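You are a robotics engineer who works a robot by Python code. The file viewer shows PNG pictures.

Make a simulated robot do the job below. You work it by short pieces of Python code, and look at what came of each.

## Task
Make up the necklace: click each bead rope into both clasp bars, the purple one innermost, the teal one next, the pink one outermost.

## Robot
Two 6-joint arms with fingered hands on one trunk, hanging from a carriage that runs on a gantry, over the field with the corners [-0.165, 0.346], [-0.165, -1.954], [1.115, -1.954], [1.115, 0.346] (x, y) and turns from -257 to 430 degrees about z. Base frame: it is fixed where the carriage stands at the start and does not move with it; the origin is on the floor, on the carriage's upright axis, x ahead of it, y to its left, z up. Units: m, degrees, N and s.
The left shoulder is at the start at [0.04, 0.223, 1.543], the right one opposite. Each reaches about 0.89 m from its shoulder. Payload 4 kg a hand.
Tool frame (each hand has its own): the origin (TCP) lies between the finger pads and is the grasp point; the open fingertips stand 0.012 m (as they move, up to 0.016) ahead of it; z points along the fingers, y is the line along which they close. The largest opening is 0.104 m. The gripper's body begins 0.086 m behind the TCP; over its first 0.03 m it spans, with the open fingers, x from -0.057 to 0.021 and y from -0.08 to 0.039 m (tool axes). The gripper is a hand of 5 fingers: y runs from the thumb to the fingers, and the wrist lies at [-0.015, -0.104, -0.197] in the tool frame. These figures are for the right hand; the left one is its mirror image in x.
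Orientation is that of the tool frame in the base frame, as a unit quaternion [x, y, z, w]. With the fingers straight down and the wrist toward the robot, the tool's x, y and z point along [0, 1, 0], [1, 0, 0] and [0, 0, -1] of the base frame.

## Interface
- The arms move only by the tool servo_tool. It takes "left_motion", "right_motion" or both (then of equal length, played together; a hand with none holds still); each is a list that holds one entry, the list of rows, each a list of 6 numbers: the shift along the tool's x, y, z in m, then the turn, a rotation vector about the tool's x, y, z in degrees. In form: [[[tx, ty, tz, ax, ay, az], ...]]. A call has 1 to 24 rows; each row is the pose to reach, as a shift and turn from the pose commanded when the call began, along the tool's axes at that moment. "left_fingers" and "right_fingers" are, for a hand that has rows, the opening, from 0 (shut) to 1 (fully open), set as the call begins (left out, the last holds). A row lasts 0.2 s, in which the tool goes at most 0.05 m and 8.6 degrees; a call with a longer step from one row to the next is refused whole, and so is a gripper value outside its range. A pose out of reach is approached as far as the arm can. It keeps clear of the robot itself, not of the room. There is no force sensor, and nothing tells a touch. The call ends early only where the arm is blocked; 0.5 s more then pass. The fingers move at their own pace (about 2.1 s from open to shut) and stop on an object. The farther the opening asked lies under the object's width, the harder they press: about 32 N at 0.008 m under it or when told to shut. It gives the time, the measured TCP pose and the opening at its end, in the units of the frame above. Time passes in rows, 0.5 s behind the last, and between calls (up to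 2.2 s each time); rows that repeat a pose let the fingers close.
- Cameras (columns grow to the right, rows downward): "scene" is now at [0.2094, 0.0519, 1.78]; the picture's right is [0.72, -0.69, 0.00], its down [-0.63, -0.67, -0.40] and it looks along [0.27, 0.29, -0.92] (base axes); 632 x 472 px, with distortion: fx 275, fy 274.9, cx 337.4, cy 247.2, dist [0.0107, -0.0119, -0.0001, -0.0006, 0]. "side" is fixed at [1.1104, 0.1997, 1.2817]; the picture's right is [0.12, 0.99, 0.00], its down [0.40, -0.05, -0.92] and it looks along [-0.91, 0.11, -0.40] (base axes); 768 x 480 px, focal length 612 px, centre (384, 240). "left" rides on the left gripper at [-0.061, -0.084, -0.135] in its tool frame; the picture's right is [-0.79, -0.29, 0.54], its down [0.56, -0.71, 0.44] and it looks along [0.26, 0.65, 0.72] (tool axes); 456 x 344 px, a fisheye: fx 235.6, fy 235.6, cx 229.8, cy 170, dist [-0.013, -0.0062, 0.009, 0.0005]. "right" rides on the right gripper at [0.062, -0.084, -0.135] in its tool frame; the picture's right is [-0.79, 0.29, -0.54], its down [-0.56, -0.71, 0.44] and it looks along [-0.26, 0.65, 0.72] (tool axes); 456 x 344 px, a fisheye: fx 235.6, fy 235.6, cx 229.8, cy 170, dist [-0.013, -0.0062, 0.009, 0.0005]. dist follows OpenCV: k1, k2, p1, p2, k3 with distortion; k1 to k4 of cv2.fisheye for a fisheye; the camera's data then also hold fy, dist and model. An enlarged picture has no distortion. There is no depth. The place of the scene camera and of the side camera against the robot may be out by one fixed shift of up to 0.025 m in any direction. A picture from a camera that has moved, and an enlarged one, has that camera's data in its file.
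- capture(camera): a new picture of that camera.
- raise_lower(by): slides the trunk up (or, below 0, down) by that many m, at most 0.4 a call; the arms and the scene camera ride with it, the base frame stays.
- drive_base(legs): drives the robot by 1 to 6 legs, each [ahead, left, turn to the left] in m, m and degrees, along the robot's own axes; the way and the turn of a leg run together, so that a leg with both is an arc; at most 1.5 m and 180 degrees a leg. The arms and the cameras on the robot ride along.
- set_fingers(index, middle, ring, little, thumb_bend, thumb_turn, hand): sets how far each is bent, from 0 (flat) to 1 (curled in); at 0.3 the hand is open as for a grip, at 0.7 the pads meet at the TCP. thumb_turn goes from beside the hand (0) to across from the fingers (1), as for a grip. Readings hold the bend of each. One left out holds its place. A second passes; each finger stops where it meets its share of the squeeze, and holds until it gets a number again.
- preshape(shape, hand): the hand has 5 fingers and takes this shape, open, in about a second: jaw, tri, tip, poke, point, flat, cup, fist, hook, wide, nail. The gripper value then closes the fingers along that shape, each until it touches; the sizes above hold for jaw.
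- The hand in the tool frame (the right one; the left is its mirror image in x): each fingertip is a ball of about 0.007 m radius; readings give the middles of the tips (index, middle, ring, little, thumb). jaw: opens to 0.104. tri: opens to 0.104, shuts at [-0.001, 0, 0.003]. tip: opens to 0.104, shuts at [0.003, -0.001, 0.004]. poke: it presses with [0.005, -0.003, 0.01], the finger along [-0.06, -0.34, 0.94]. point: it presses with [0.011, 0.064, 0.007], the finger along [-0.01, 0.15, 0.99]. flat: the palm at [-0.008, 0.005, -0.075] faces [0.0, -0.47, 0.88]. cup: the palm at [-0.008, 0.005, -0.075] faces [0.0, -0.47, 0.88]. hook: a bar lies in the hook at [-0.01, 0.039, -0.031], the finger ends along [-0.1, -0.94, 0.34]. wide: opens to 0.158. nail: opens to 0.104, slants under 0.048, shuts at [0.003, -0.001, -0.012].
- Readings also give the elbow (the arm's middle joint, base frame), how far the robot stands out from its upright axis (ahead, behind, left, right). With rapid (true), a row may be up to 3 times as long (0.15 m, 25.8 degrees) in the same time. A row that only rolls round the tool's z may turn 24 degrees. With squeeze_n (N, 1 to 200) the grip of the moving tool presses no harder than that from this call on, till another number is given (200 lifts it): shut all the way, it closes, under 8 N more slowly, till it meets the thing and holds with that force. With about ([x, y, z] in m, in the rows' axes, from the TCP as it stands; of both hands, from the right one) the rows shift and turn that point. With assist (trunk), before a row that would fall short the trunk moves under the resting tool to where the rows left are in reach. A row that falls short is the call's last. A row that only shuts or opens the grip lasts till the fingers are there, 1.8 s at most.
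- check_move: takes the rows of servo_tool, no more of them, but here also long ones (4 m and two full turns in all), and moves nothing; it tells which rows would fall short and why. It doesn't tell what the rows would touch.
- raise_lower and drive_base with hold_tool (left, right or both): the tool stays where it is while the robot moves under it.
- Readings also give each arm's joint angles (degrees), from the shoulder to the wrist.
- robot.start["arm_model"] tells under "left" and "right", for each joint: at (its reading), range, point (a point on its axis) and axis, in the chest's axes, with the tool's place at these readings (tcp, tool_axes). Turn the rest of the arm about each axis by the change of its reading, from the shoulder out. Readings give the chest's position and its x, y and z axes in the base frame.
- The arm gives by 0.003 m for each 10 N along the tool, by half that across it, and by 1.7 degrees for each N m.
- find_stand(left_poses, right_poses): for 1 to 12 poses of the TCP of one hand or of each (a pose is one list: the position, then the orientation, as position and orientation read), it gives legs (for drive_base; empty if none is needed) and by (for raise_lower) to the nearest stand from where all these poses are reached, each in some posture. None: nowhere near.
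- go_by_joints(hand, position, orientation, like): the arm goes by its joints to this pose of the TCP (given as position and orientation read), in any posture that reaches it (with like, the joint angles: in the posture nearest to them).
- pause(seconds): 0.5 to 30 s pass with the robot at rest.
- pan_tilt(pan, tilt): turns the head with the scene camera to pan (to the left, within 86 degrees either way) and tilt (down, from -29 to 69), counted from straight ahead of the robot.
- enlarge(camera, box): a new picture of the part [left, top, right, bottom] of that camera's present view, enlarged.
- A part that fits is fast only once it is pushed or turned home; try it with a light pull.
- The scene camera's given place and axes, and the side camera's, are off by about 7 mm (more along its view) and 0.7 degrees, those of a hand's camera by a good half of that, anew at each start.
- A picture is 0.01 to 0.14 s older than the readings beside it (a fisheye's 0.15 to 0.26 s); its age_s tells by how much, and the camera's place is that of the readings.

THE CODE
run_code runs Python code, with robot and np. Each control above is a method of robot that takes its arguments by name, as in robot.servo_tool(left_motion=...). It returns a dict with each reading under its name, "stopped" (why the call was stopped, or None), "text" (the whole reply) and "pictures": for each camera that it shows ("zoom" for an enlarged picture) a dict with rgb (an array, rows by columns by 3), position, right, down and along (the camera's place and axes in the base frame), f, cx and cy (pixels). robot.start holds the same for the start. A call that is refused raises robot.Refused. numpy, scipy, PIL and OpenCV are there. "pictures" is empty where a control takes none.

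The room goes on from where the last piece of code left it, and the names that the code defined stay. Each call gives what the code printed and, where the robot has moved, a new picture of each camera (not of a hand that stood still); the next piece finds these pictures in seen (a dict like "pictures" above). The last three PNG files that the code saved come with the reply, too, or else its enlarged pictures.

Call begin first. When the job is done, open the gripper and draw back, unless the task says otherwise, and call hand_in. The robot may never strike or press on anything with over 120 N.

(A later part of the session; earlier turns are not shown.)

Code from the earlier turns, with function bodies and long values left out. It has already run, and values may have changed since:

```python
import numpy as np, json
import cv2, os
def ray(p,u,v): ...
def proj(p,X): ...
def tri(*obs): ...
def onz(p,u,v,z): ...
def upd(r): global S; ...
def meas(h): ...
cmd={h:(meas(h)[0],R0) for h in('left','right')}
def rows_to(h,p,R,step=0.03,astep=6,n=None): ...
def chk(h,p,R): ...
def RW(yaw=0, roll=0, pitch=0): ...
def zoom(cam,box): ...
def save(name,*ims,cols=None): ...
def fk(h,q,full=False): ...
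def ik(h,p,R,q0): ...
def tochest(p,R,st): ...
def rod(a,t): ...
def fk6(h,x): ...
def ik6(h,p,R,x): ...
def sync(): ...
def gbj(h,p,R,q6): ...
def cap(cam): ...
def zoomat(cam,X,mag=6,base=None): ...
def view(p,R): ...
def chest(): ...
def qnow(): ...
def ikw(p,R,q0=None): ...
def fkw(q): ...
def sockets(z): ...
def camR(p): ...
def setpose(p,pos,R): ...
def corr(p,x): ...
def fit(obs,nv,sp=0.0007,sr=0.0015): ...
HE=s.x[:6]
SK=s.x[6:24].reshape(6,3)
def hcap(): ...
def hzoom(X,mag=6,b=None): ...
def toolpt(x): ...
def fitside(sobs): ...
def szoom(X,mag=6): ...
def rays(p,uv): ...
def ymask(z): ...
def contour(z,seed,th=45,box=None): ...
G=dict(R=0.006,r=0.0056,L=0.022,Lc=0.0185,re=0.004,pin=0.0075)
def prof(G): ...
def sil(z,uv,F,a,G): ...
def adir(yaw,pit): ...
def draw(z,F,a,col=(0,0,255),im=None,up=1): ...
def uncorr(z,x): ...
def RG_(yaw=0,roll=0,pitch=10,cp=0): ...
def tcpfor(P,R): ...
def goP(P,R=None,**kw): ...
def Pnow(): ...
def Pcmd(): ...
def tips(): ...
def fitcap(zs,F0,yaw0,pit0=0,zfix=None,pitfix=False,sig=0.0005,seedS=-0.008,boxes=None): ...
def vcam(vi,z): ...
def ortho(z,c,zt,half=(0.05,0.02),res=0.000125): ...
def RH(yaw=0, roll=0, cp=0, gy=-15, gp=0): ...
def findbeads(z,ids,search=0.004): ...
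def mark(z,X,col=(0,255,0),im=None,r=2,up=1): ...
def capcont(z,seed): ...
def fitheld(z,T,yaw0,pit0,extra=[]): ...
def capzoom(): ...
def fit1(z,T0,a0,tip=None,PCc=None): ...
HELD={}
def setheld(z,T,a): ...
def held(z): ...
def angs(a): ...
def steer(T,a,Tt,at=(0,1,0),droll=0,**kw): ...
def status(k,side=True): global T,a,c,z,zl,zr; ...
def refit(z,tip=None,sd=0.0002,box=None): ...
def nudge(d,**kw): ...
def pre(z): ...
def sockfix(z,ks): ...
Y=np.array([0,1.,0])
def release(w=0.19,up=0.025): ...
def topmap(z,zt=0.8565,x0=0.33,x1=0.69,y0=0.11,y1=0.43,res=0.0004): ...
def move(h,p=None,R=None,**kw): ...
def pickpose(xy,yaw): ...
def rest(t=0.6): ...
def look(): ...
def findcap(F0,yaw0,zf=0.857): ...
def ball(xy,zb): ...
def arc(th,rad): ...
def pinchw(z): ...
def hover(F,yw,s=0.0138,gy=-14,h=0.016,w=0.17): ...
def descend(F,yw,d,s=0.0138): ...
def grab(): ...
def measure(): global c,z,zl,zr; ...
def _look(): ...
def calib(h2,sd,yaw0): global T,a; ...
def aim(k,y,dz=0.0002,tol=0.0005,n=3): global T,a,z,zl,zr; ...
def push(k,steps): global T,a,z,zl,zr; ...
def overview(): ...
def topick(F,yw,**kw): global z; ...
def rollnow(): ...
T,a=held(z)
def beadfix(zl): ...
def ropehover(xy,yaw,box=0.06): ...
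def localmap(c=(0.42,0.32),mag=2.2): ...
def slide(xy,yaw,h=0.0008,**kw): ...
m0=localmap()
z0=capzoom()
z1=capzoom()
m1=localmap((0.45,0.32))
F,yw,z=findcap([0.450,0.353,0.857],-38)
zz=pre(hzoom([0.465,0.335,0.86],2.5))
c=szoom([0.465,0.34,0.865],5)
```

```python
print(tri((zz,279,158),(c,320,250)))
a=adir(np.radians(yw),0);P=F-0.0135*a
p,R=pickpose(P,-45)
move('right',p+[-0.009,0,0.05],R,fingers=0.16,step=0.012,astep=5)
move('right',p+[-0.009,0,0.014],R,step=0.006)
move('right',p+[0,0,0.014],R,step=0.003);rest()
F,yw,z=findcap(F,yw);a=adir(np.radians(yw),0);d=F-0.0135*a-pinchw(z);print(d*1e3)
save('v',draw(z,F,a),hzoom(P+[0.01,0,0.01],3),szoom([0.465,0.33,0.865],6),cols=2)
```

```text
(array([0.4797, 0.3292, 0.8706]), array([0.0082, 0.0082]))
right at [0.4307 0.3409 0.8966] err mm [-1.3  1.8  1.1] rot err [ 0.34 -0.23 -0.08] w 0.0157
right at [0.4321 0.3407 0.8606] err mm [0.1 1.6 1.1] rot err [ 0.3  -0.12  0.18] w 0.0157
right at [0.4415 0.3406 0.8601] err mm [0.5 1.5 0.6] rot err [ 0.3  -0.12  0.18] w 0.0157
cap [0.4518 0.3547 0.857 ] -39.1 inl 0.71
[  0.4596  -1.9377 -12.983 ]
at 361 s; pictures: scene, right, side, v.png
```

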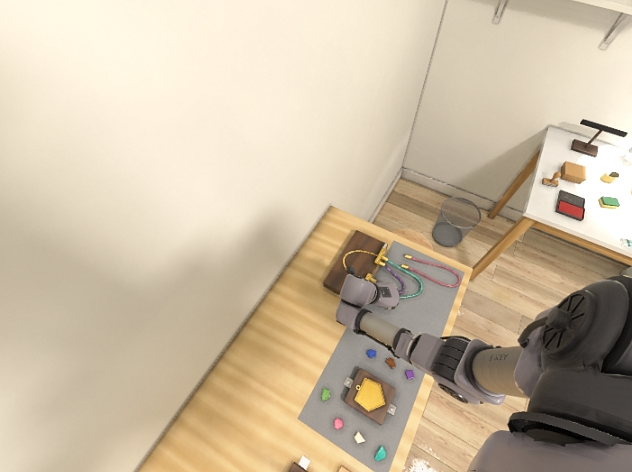

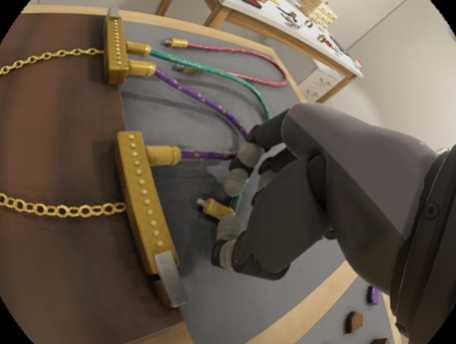

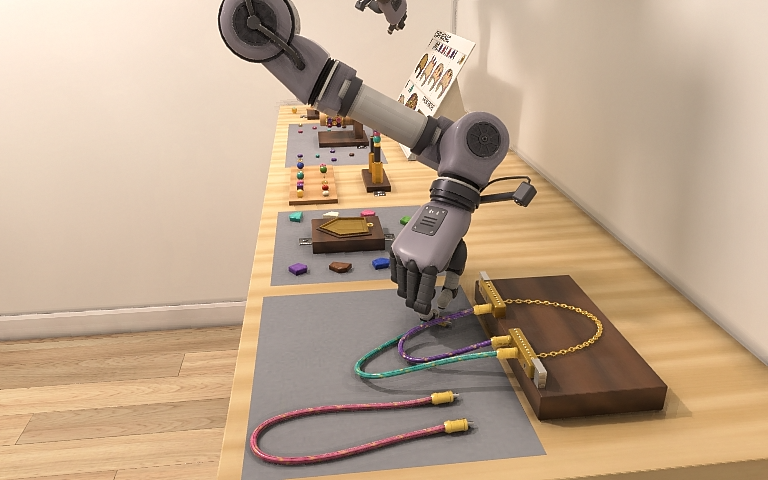

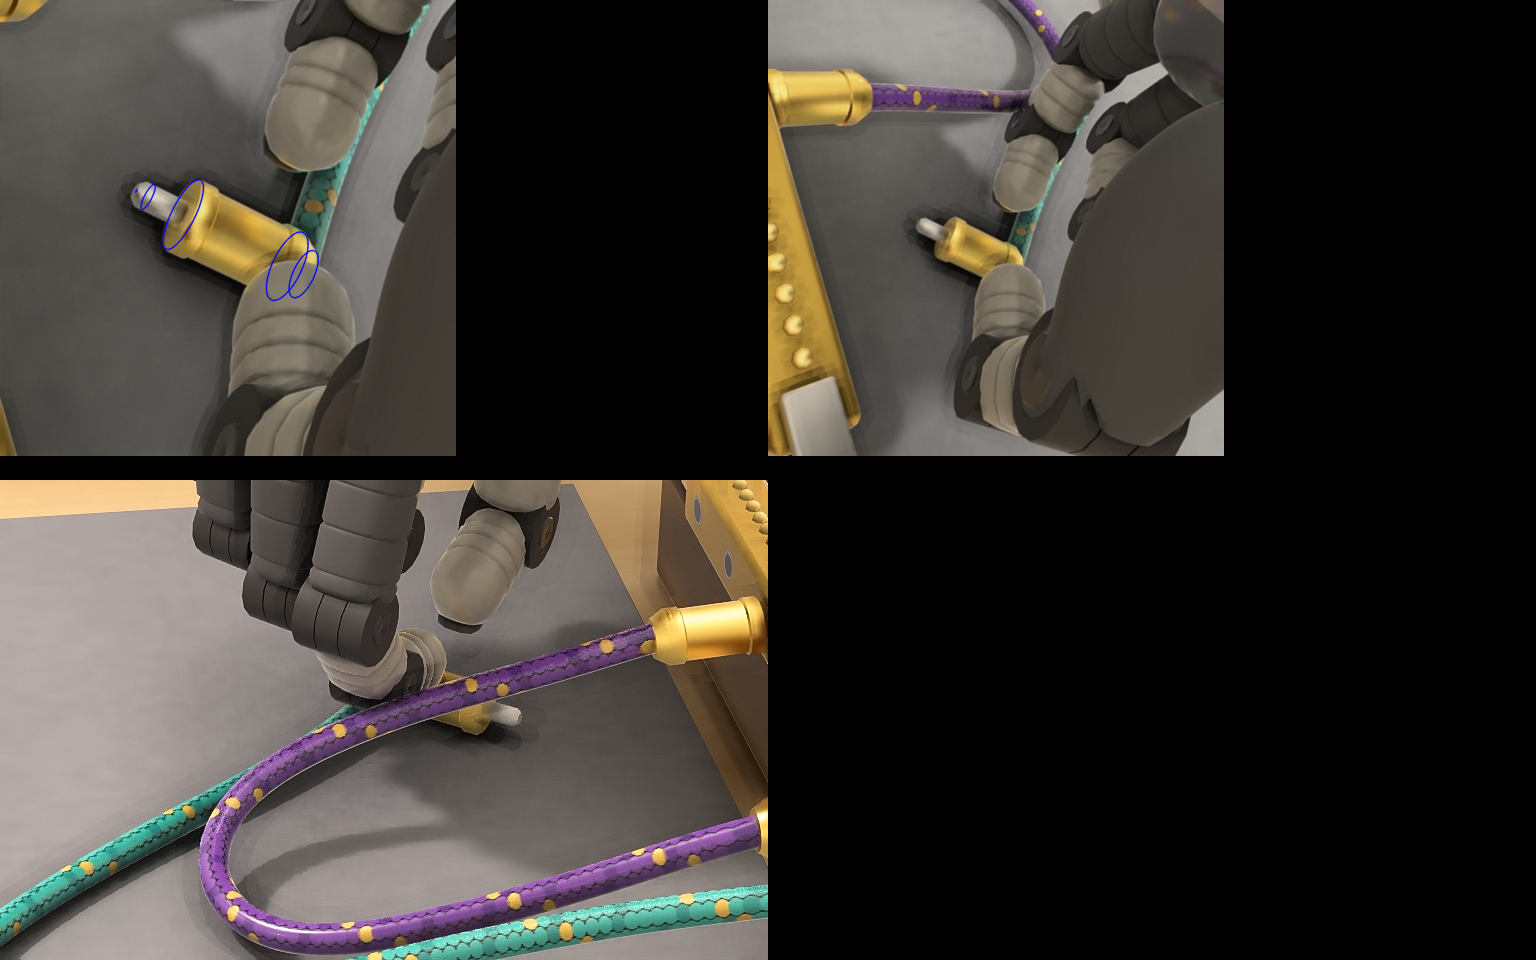

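```python
F,yw,z1,d=descend(F,yw,np.array([0.001,-0.0013,0]),s=0.0135)
save('v',mark(z1,pinchw(z1),im=draw(z1,F,adir(np.radians(yw),0))),hzoom(P+[0.01,0,0.01],3),szoom([0.465,0.33,0.865],6),cols=2)
```

```text
right at [0.4417 0.3384 0.8465] err mm [-0.3  0.6  1. ] rot err [ 0.24 -0.27  0.18] w 0.0157
at the mat: cap yaw -38.7 off [-0.2 -0.5  0.3] 0.76
at 363 s; pictures: scene, right, side, v.png
```

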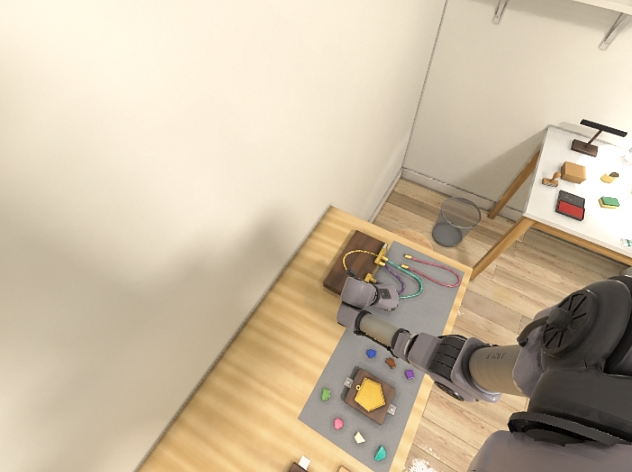

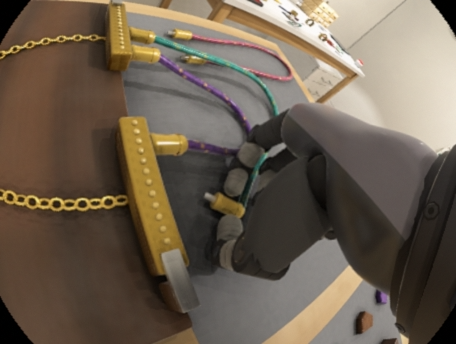

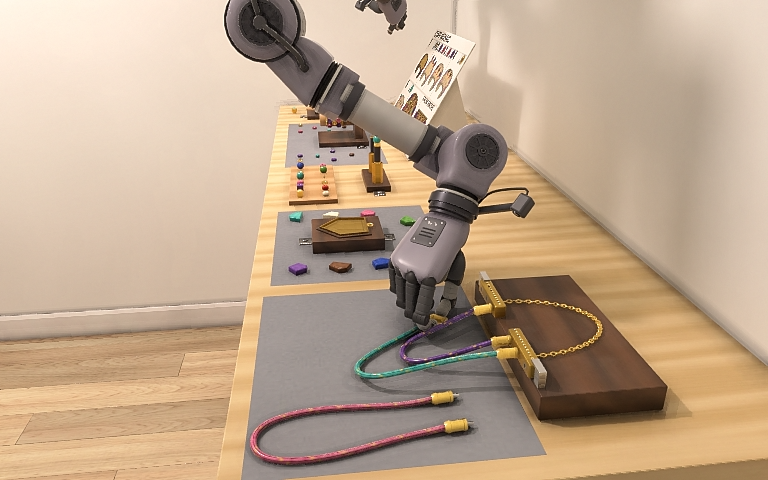

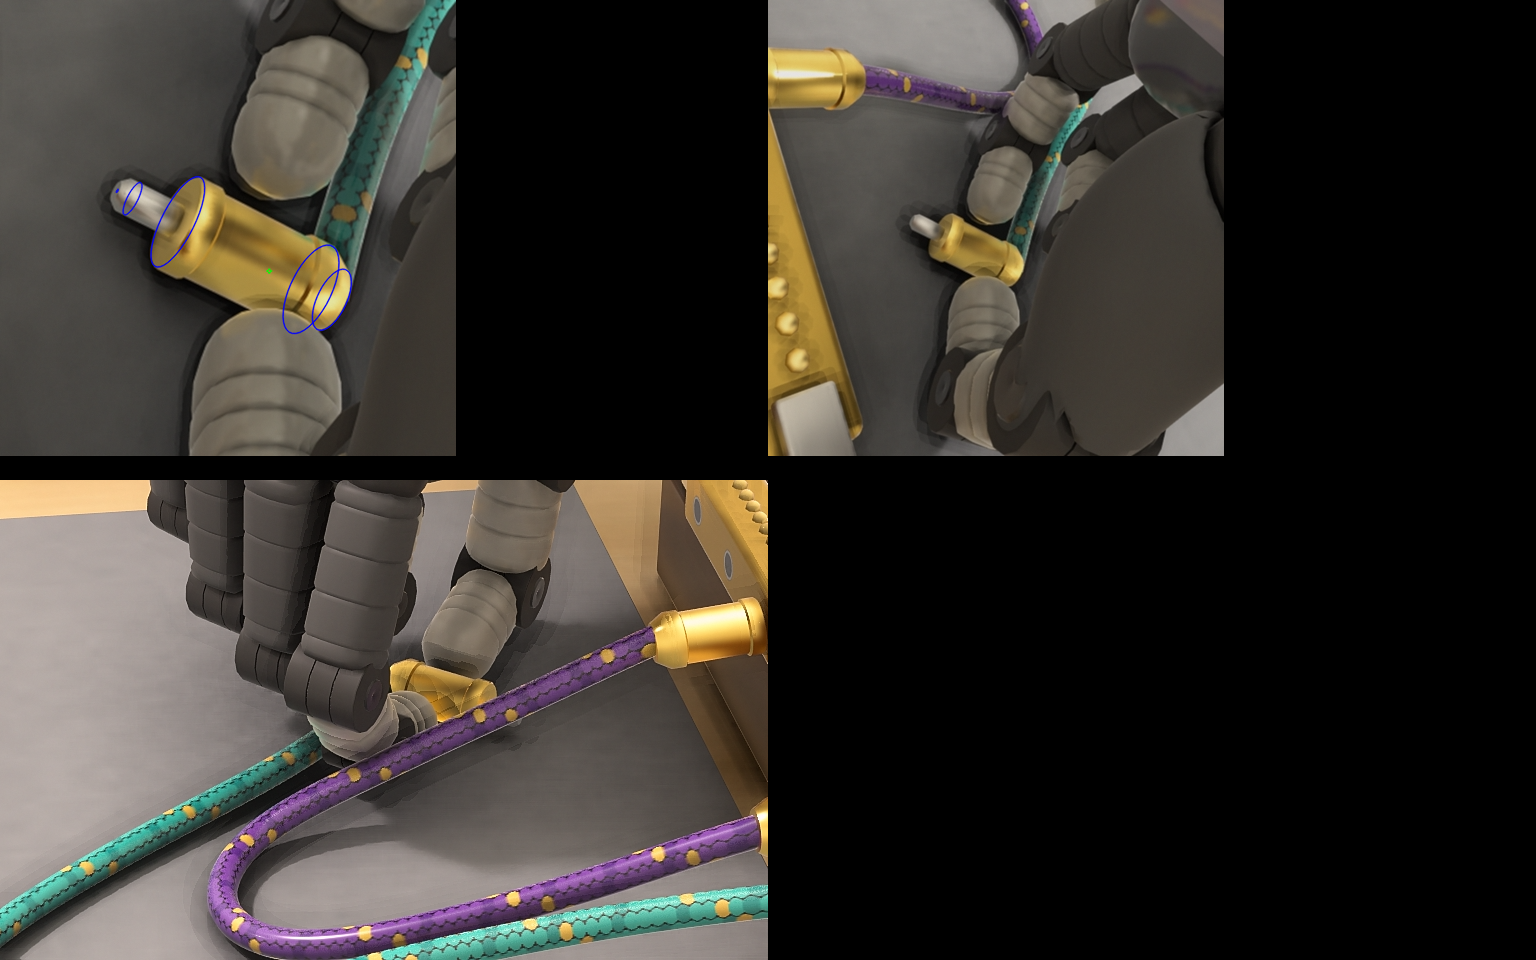

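```python
nudge([0,0,-0.5],quiet=True)
grab()
goP([0.432,0.342,0.880],step=0.005,squeeze_n=8)
goP([0.440,0.345,0.905],RH(-17,5),step=0.006,astep=3)
move('right',squeeze_n=12,fingers=0,hold=2)
measure()
```

```text
right at [0.4429 0.3382 0.8459] err mm [0.9 0.4 0.9] rot err [ 0.3  -0.12  0.18] w 0.007
[0.0073, 0.008, -0.0123] [0.001, -0.0119, -0.0131]
right at [0.4429 0.3381 0.8524] err mm [ 0.9  0.3 -0.6] rot err [ 0.45 -0.19  0.18] w 0.007
right at [0.4302 0.3397 0.8689] err mm [-0.4  1.9  0.4] rot err [ 0.45 -0.19  0.18] w 0.0055
right at [0.4406 0.3396 0.8936] err mm [ 0.1 -0.7 -0. ] rot err [ 0.03 -0.21 -0.04] w 0.0055
right at [0.4406 0.3396 0.8935] err mm [ 0.1 -0.7 -0.1] rot err [ 0.14 -0.15 -0.14] w 0.0048
beads L12 R12 shift [-1.37  0.78 -0.59] [ 0.03  0.04 -0.07] rms mm 0.05
at 370 s; pictures: scene, right, side, v.png
```

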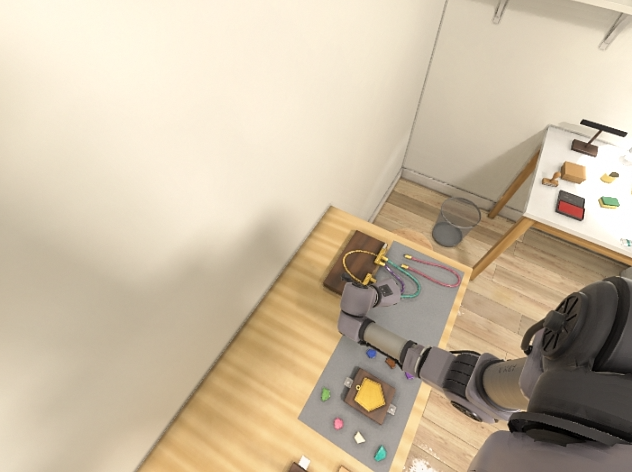

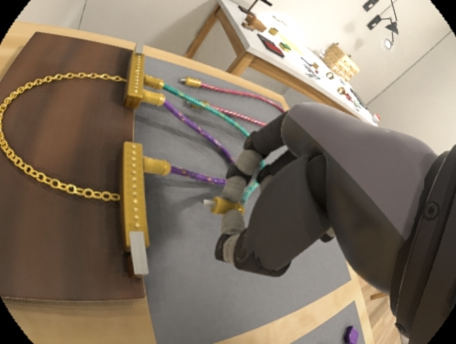

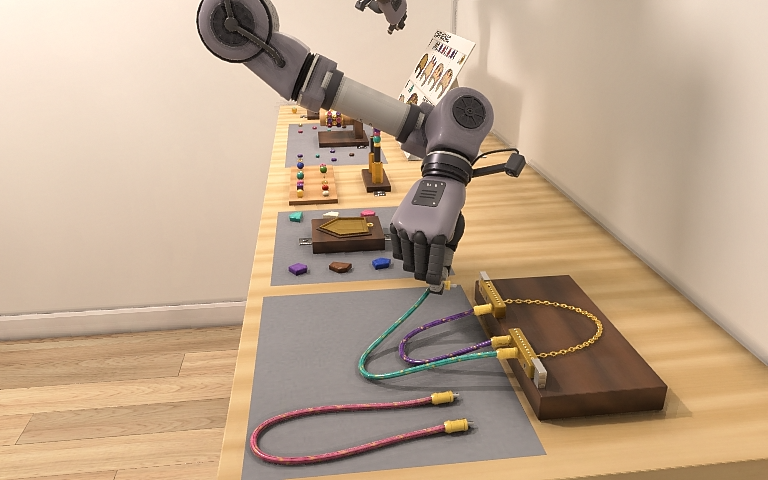

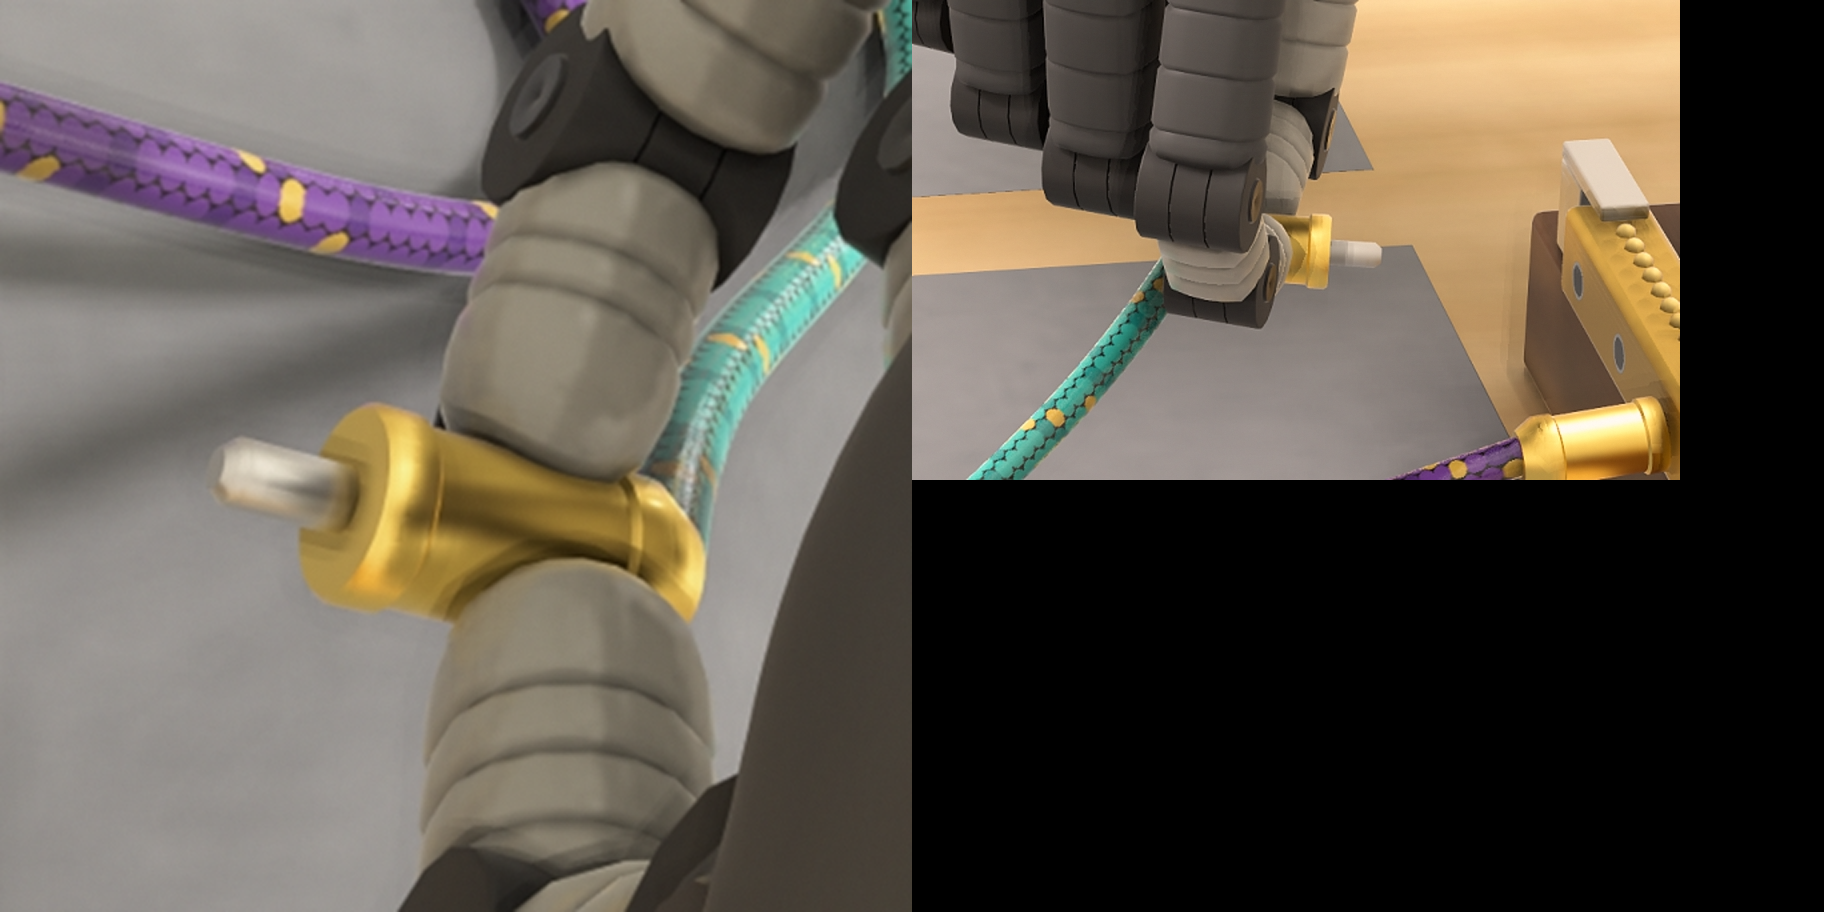

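```python
calib((221,469),(469,255),-14)
print(rollnow())
steer(T,a,SK[1]+[-0.002,-0.025,0.008],droll=32-rollnow(),step=0.005,astep=3)
print(rollnow(),qnow())
status(1)
save('u',hzoom(SK[0]+[-0.01,-0.02,0.005],2.5),szoom(SK[0]+[-0.02,-0.02,0.01],4))
```

```text
tip [0.4434 0.3676 0.9032] [0.4739 0.4739]
yaw,pitch [-15.2  -3.5] dT [0.01 0.01 0.01] inl 0.54
in cam [-0.0174  0.0208  0.1512] [-0.871  -0.29   -0.3966] axis to pinch mm [ 0.2 -0.   0.7] s -12.8
5.000339426622953
right at [0.4605 0.3522 0.8878] err mm [-0.1  0.1 -0.5] rot err [ 0.31 -0.03 -0.12] w 0.0049
31.443472641854296 [ -7.4   0.3  53.  -71.5 -75.7 145.7]
beads L11 R12 shift [ 1.17  0.03 -0.03] [0.   0.1  0.11] rms mm 0.03
tip-socket mm [ -2.  -24.9   9.2] angles [0.  0.4] w 0.0049
at 374 s; pictures: scene, right, side, w.png, v.png, u.png
```

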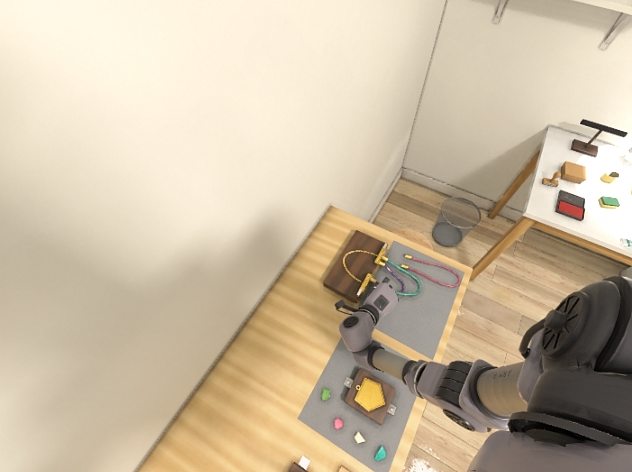

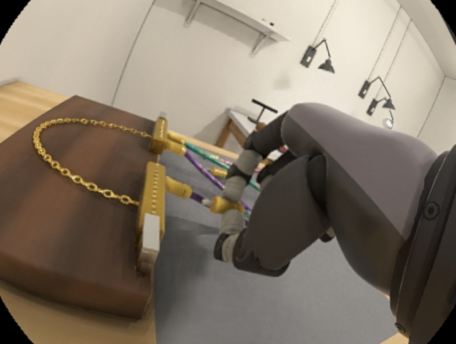

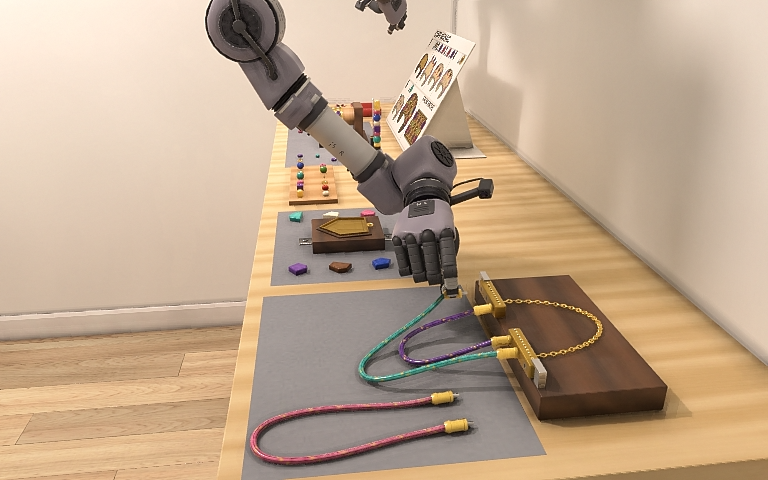

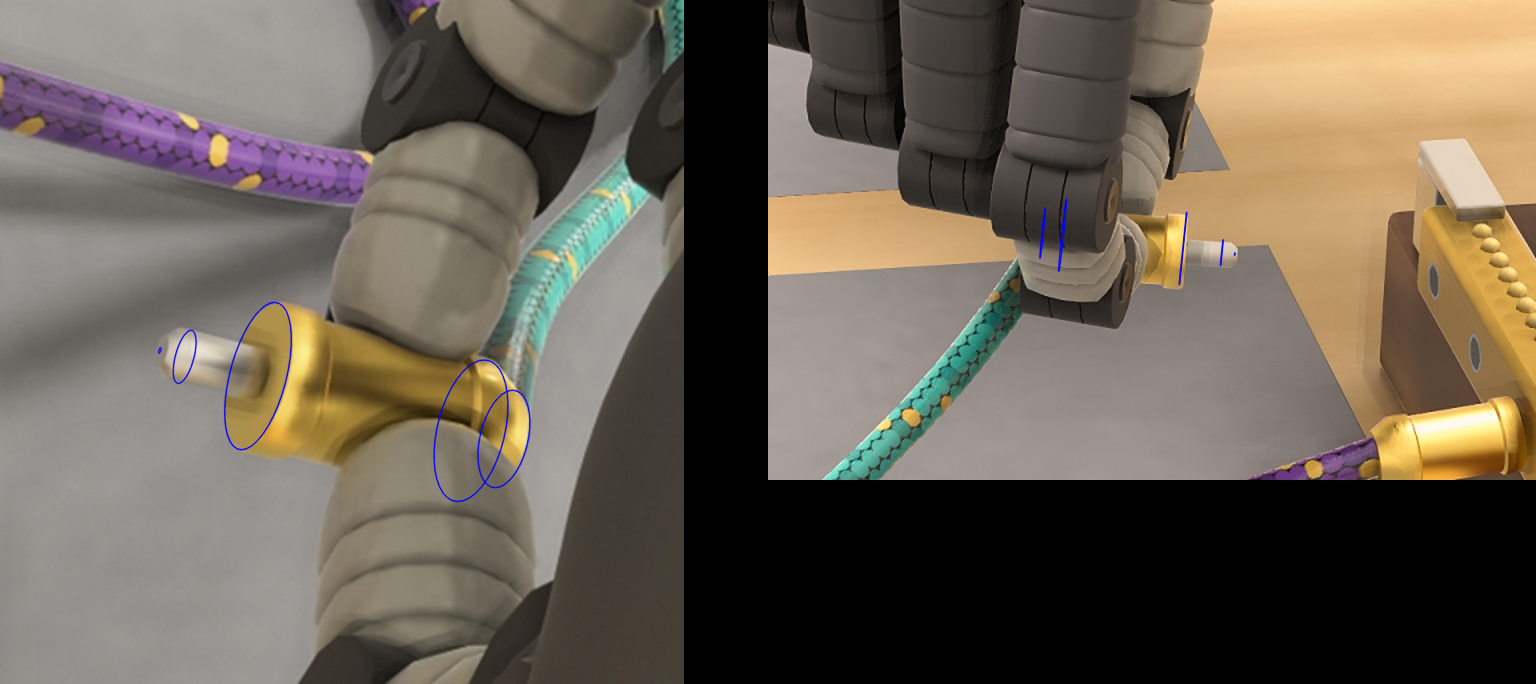

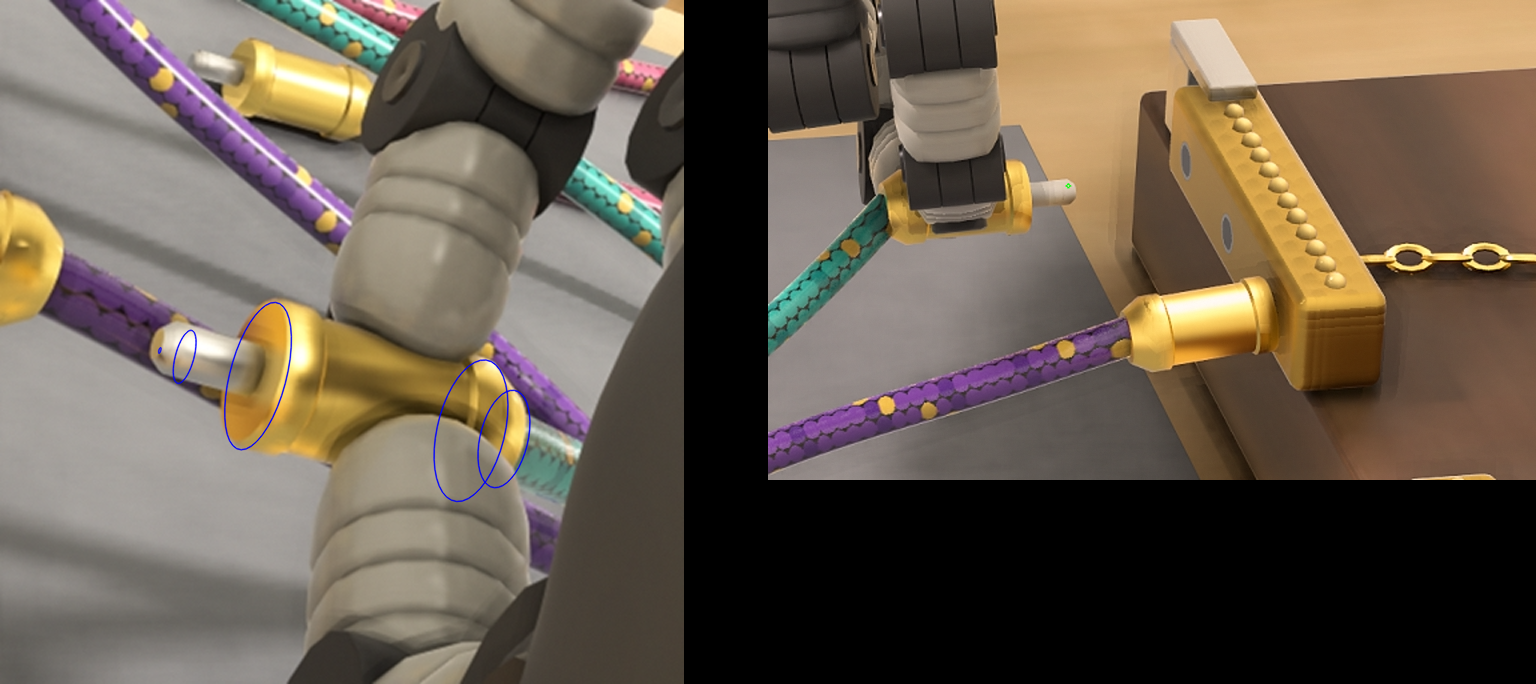

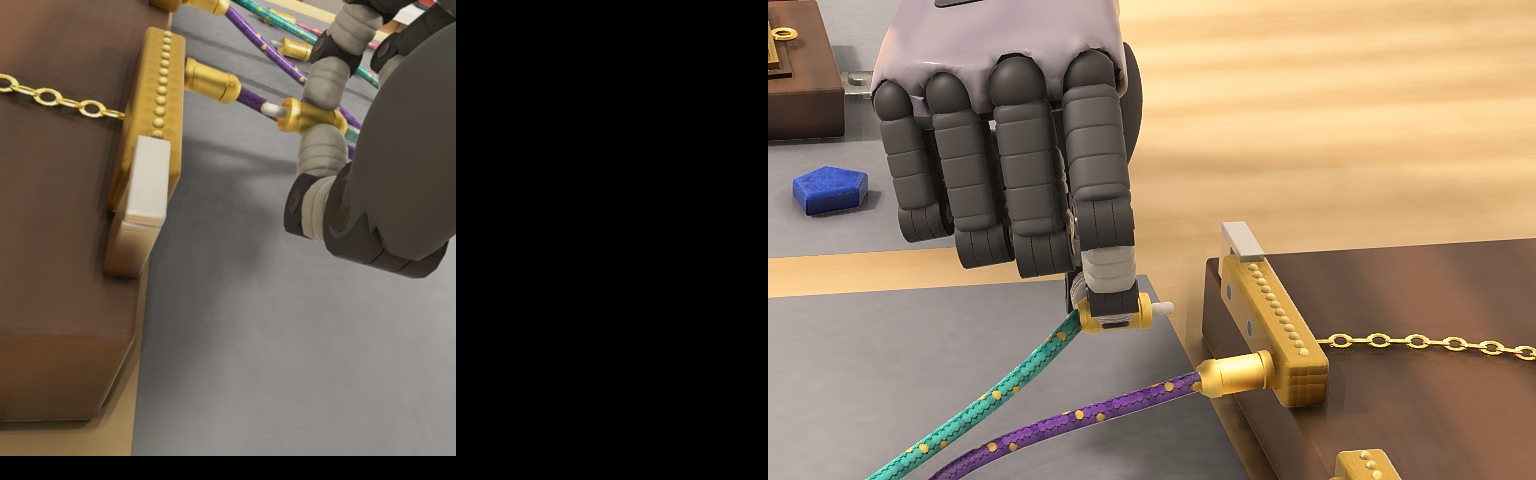

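```python
zold=HELD['z'];cold=szoom(pinchw(zold)+[0,0.008,0],8)
th=dict(zoom('right',[200,205,300,285]));th=corr(th,HE)
im=cv2.resize(th['rgb'],None,fx=2,fy=2,interpolation=cv2.INTER_CUBIC)
im=np.clip(255*(im/255.)**0.6,0,255).astype(np.uint8)
c=szoom(T,10)
save('v',im,mark(c,T))
```

```text
at 374 s; pictures: v.png
```

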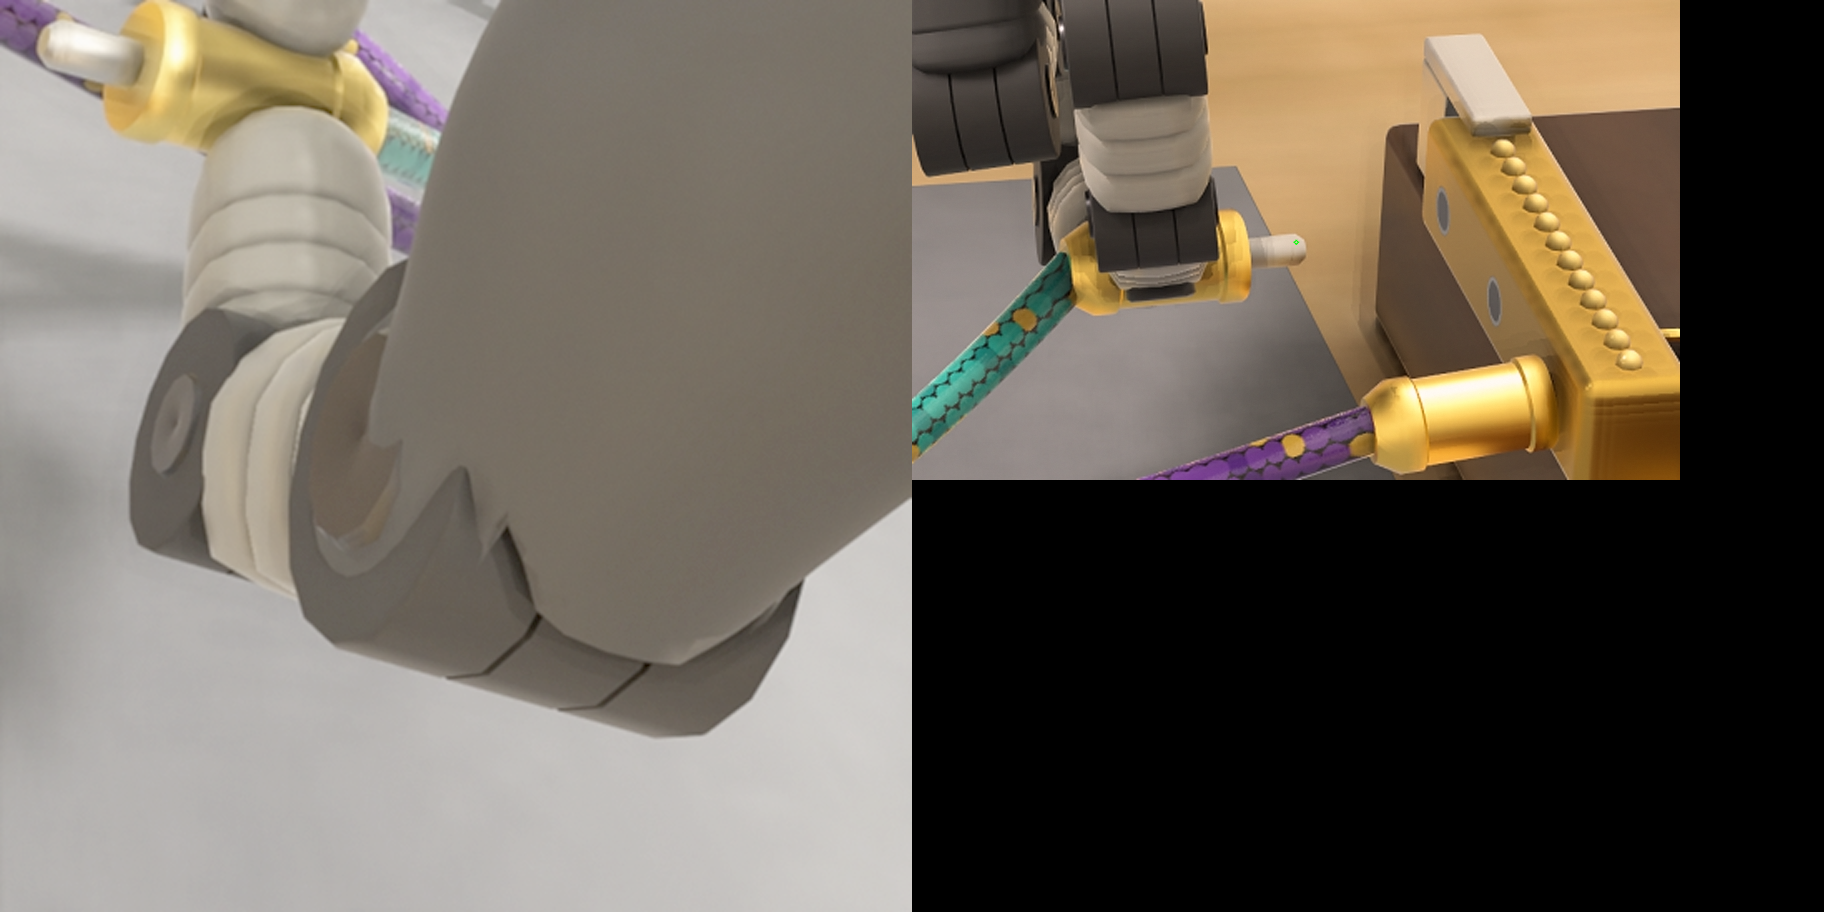

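```python
tho=setpose(th,zold['position'],camR(zold))
X,e=tri((tho,173/2,424/2),(cold,418,128));print(X,e*1e3)
def incam(z,X): return camR(z).inv().apply(X-z['position'])
def fromcam(z,x): return z['position']+camR(z).apply(x)
IPc=incam(zold,X)
T,a=held(z)
thn=setpose(th,z['position'],camR(z))
calib((157*2/1.5,349*2/1.5),(1304-912,249),0)
p,R=cmd['right'];IP=fromcam(z,IPc);print('IP disc in tool',R.inv().apply(IP-p))
sh=SK[1]+[0,0.008,0]-T
print('IP disc when seated',IP+sh)
ex=R.apply([1,0,0])
for nm,uv,off in[('IP rim',(131,515),-0.001),('IP rim2',(150,400),-0.001),('MCP disc',(355,440),0.002),('MCP rim',(300,600),0.001),('MCP rim',(335,643),0.001),('MCP rim',(292,480),0.001)]:
    o,d=ray(thn,uv[0]/2,uv[1]/2);t=((IP+off*ex-o)@ex)/(d@ex);Q=o+t*d;print(nm,Q+sh,'tool',R.inv().apply(Q-p))
```

```text
[0.412  0.367  0.9096] [0.1663 0.1663]
tip [0.4525 0.379  0.8972] [0.4694 0.4694]
yaw,pitch [-2.5 -0.9] dT [ 0.04 -0.    0.08] inl 0.46
in cam [-0.0181  0.0206  0.152 ] [-0.8891 -0.2931 -0.3515] axis to pinch mm [-0.1  0.   0.7] s -13.2
IP disc in tool [ 0.0083 -0.0363 -0.02  ]
IP disc when seated [0.4231 0.402  0.8806]
IP rim [0.4208 0.4029 0.8741] tool [ 0.0073 -0.0417 -0.0156]
IP rim2 [0.4304 0.4003 0.8757] tool [ 0.0073 -0.0322 -0.0122]
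MCP disc [0.4025 0.4045 0.9011] tool [ 0.0103 -0.0441 -0.0481]
MCP rim [0.3971 0.4062 0.8944] tool [ 0.0093 -0.0523 -0.0451]
MCP rim [0.3923 0.4067 0.897 ] tool [ 0.0093 -0.0552 -0.0498]
MCP rim [0.4059 0.4042 0.8942] tool [ 0.0093 -0.0446 -0.0404]
at 374 s; pictures: w.png
```

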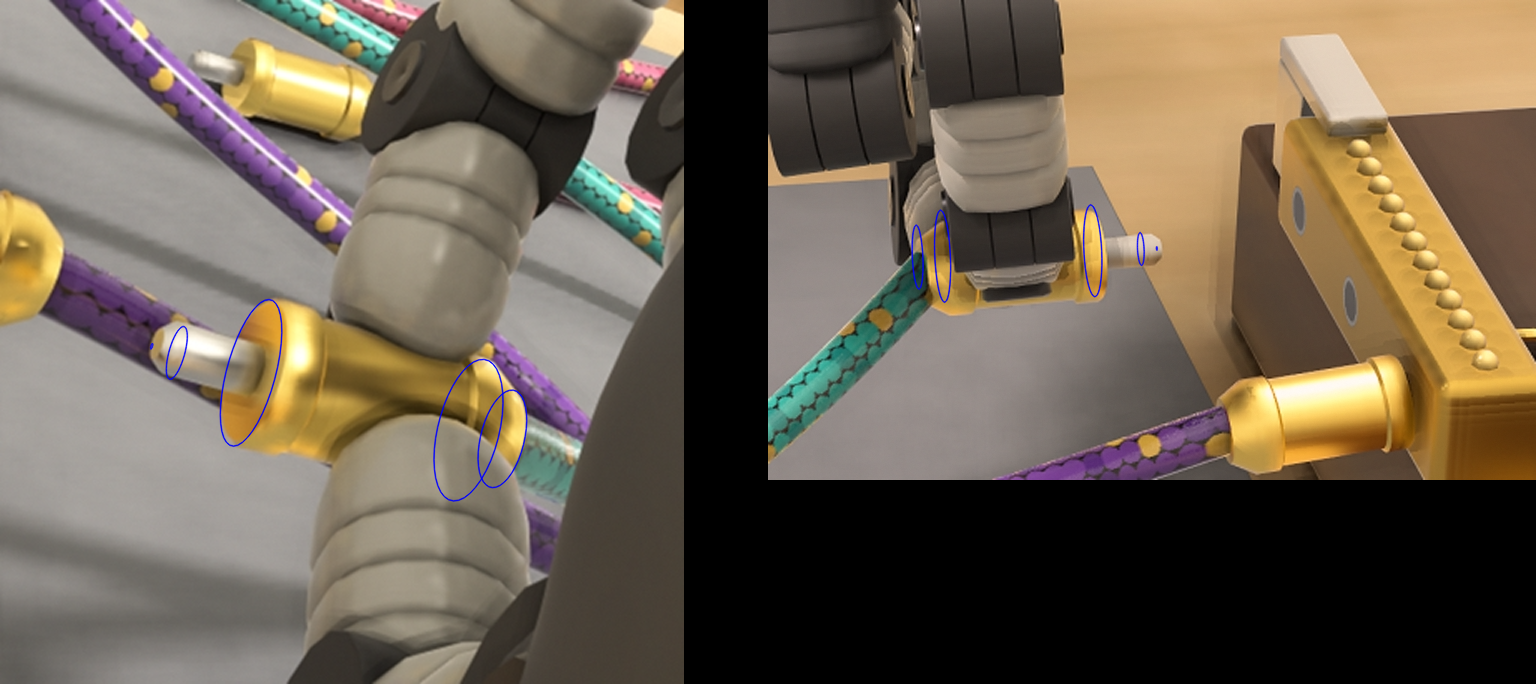

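```python
a=adir(*np.radians([0.3,0.6]));setheld(z,T,a)
steer(T,a,SK[1]+[0,-0.007,0.0003],at=adir(np.radians(3),0),step=0.003)
z,zl,zr,ob=look();T,a=held(z);print((T-SK[1])*1e3)
ok=aim(1,-0.002,n=2)
c=szoom(SK[1]+[0,-0.008,0],10)
save('v',mark(z,SK[1],(255,0,0),draw(z,T-G['pin']*a,a,up=1.5),up=1.5),mark(c,[T,SK[1]]))
```

```text
right at [0.4633 0.3714 0.88  ] err mm [ 0.4  1.5 -0.1] rot err [ 0.18  0.05 -0.14] w 0.0049
beads L11 R12 shift [-0.19  0.35 -0.51] [ 0.01  0.01 -0.01] rms mm 0.05
[ 0.3187 -5.827   0.2145]
beads L11 R11 shift [-0.06 -0.24 -0.65] [ 0.    0.05 -0.  ] rms mm 0.06
  tip-socket [ 0.7 -3.   0.2] [ 2.9 -0.2]
beads L11 R12 shift [ 0.02  0.82 -0.2 ] [0.01 0.02 0.05] rms mm 0.04
  tip-socket [ 0.1 -2.   0.1] [ 3.  -0.2]
at 379 s; pictures: scene, right, side, v.png
```

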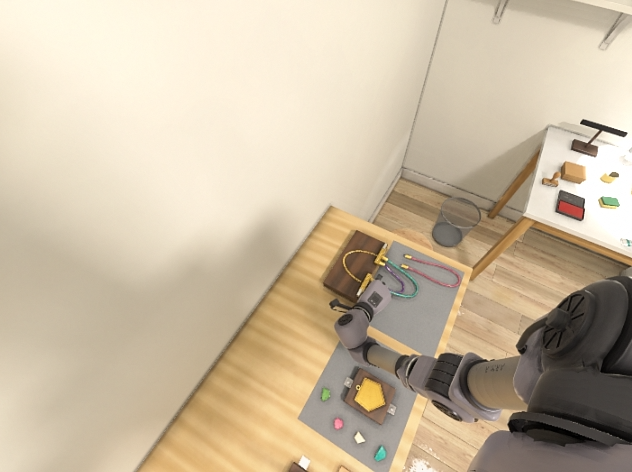

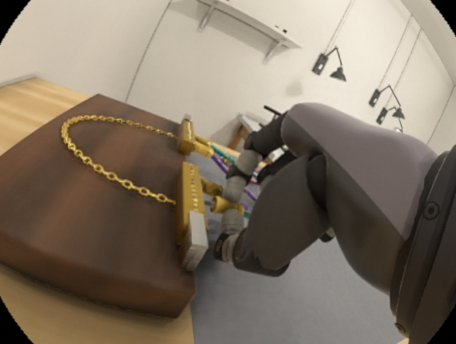

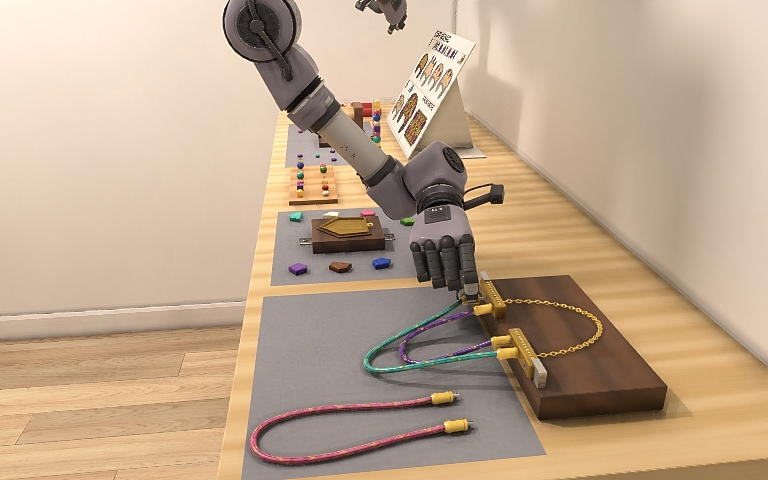

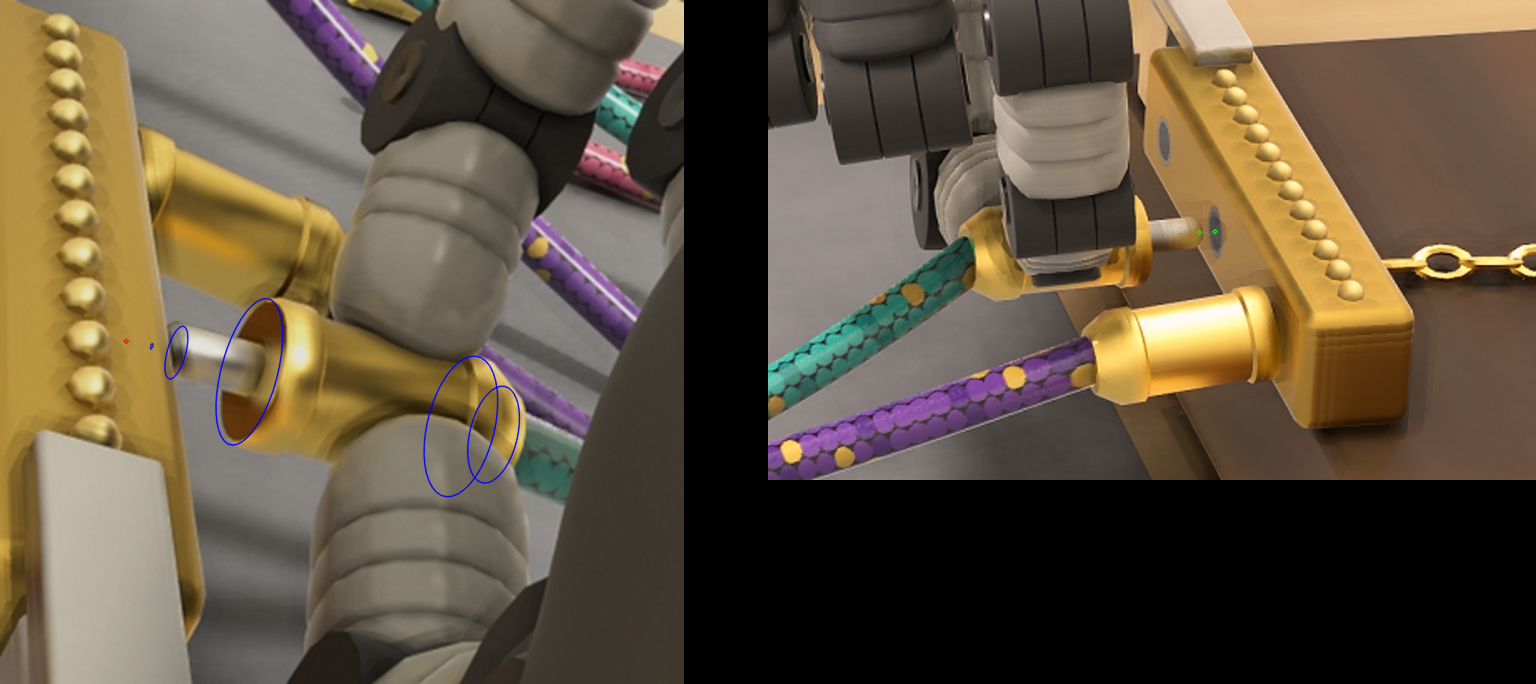

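```python
def push(k,steps,side=False):
    global z,zl,zr,T,a
    ims=[];cs=[]
    for d in steps:
        nudge(d);z,zl,zr,ob=look();T,a=held(z);print('  model tip',((T-SK[k])*1e3).round(1),'lag',round((meas('right')[0]-cmd['right'][0])[1]*1e3,1))
        ims.append(draw(z,SK[k],Y,(255,0,0)))
        if side: cs.append(draw(szoom(SK[k]+[0,-0.008,0],10),SK[k],Y,(255,0,0))[:456,120:576])
    save('v',*ims,*cs,cols=len(ims))
push(1,[[0,4.5,0],[-0.3,3,0],[-0.3,3,0]],side=True)
```

```text
right at [0.4618 0.3801 0.8809] err mm [-0.2  0.9  0.8] rot err [ 0.18  0.05 -0.14] w 0.0049
beads L11 R12 shift [ 0.52  0.12 -0.02] [0.   0.04 0.02] rms mm 0.04
  model tip [-0.9  2.3  1.3] lag 1.1
right at [0.4613 0.3806 0.8809] err mm [-0.4 -1.6  0.8] rot err [ 0.32 -0.12 -0.11] w 0.0049
beads L11 R12 shift [ 0.9  -0.09  0.18] [-0.    0.07  0.03] rms mm 0.03
  model tip [-1.   3.7  0.4] lag -1.4
right at [0.4615 0.3825 0.8806] err mm [ 0.1 -2.7  0.5] rot err [ 0.16 -0.1  -0.15] w 0.005
beads L11 R11 shift [-0.18 -0.04 -0.82] [ 0.01  0.   -0.07] rms mm 0.06
  model tip [-0.4  5.4 -0.2] lag -2.6
at 384 s; pictures: scene, right, side, v.png
```

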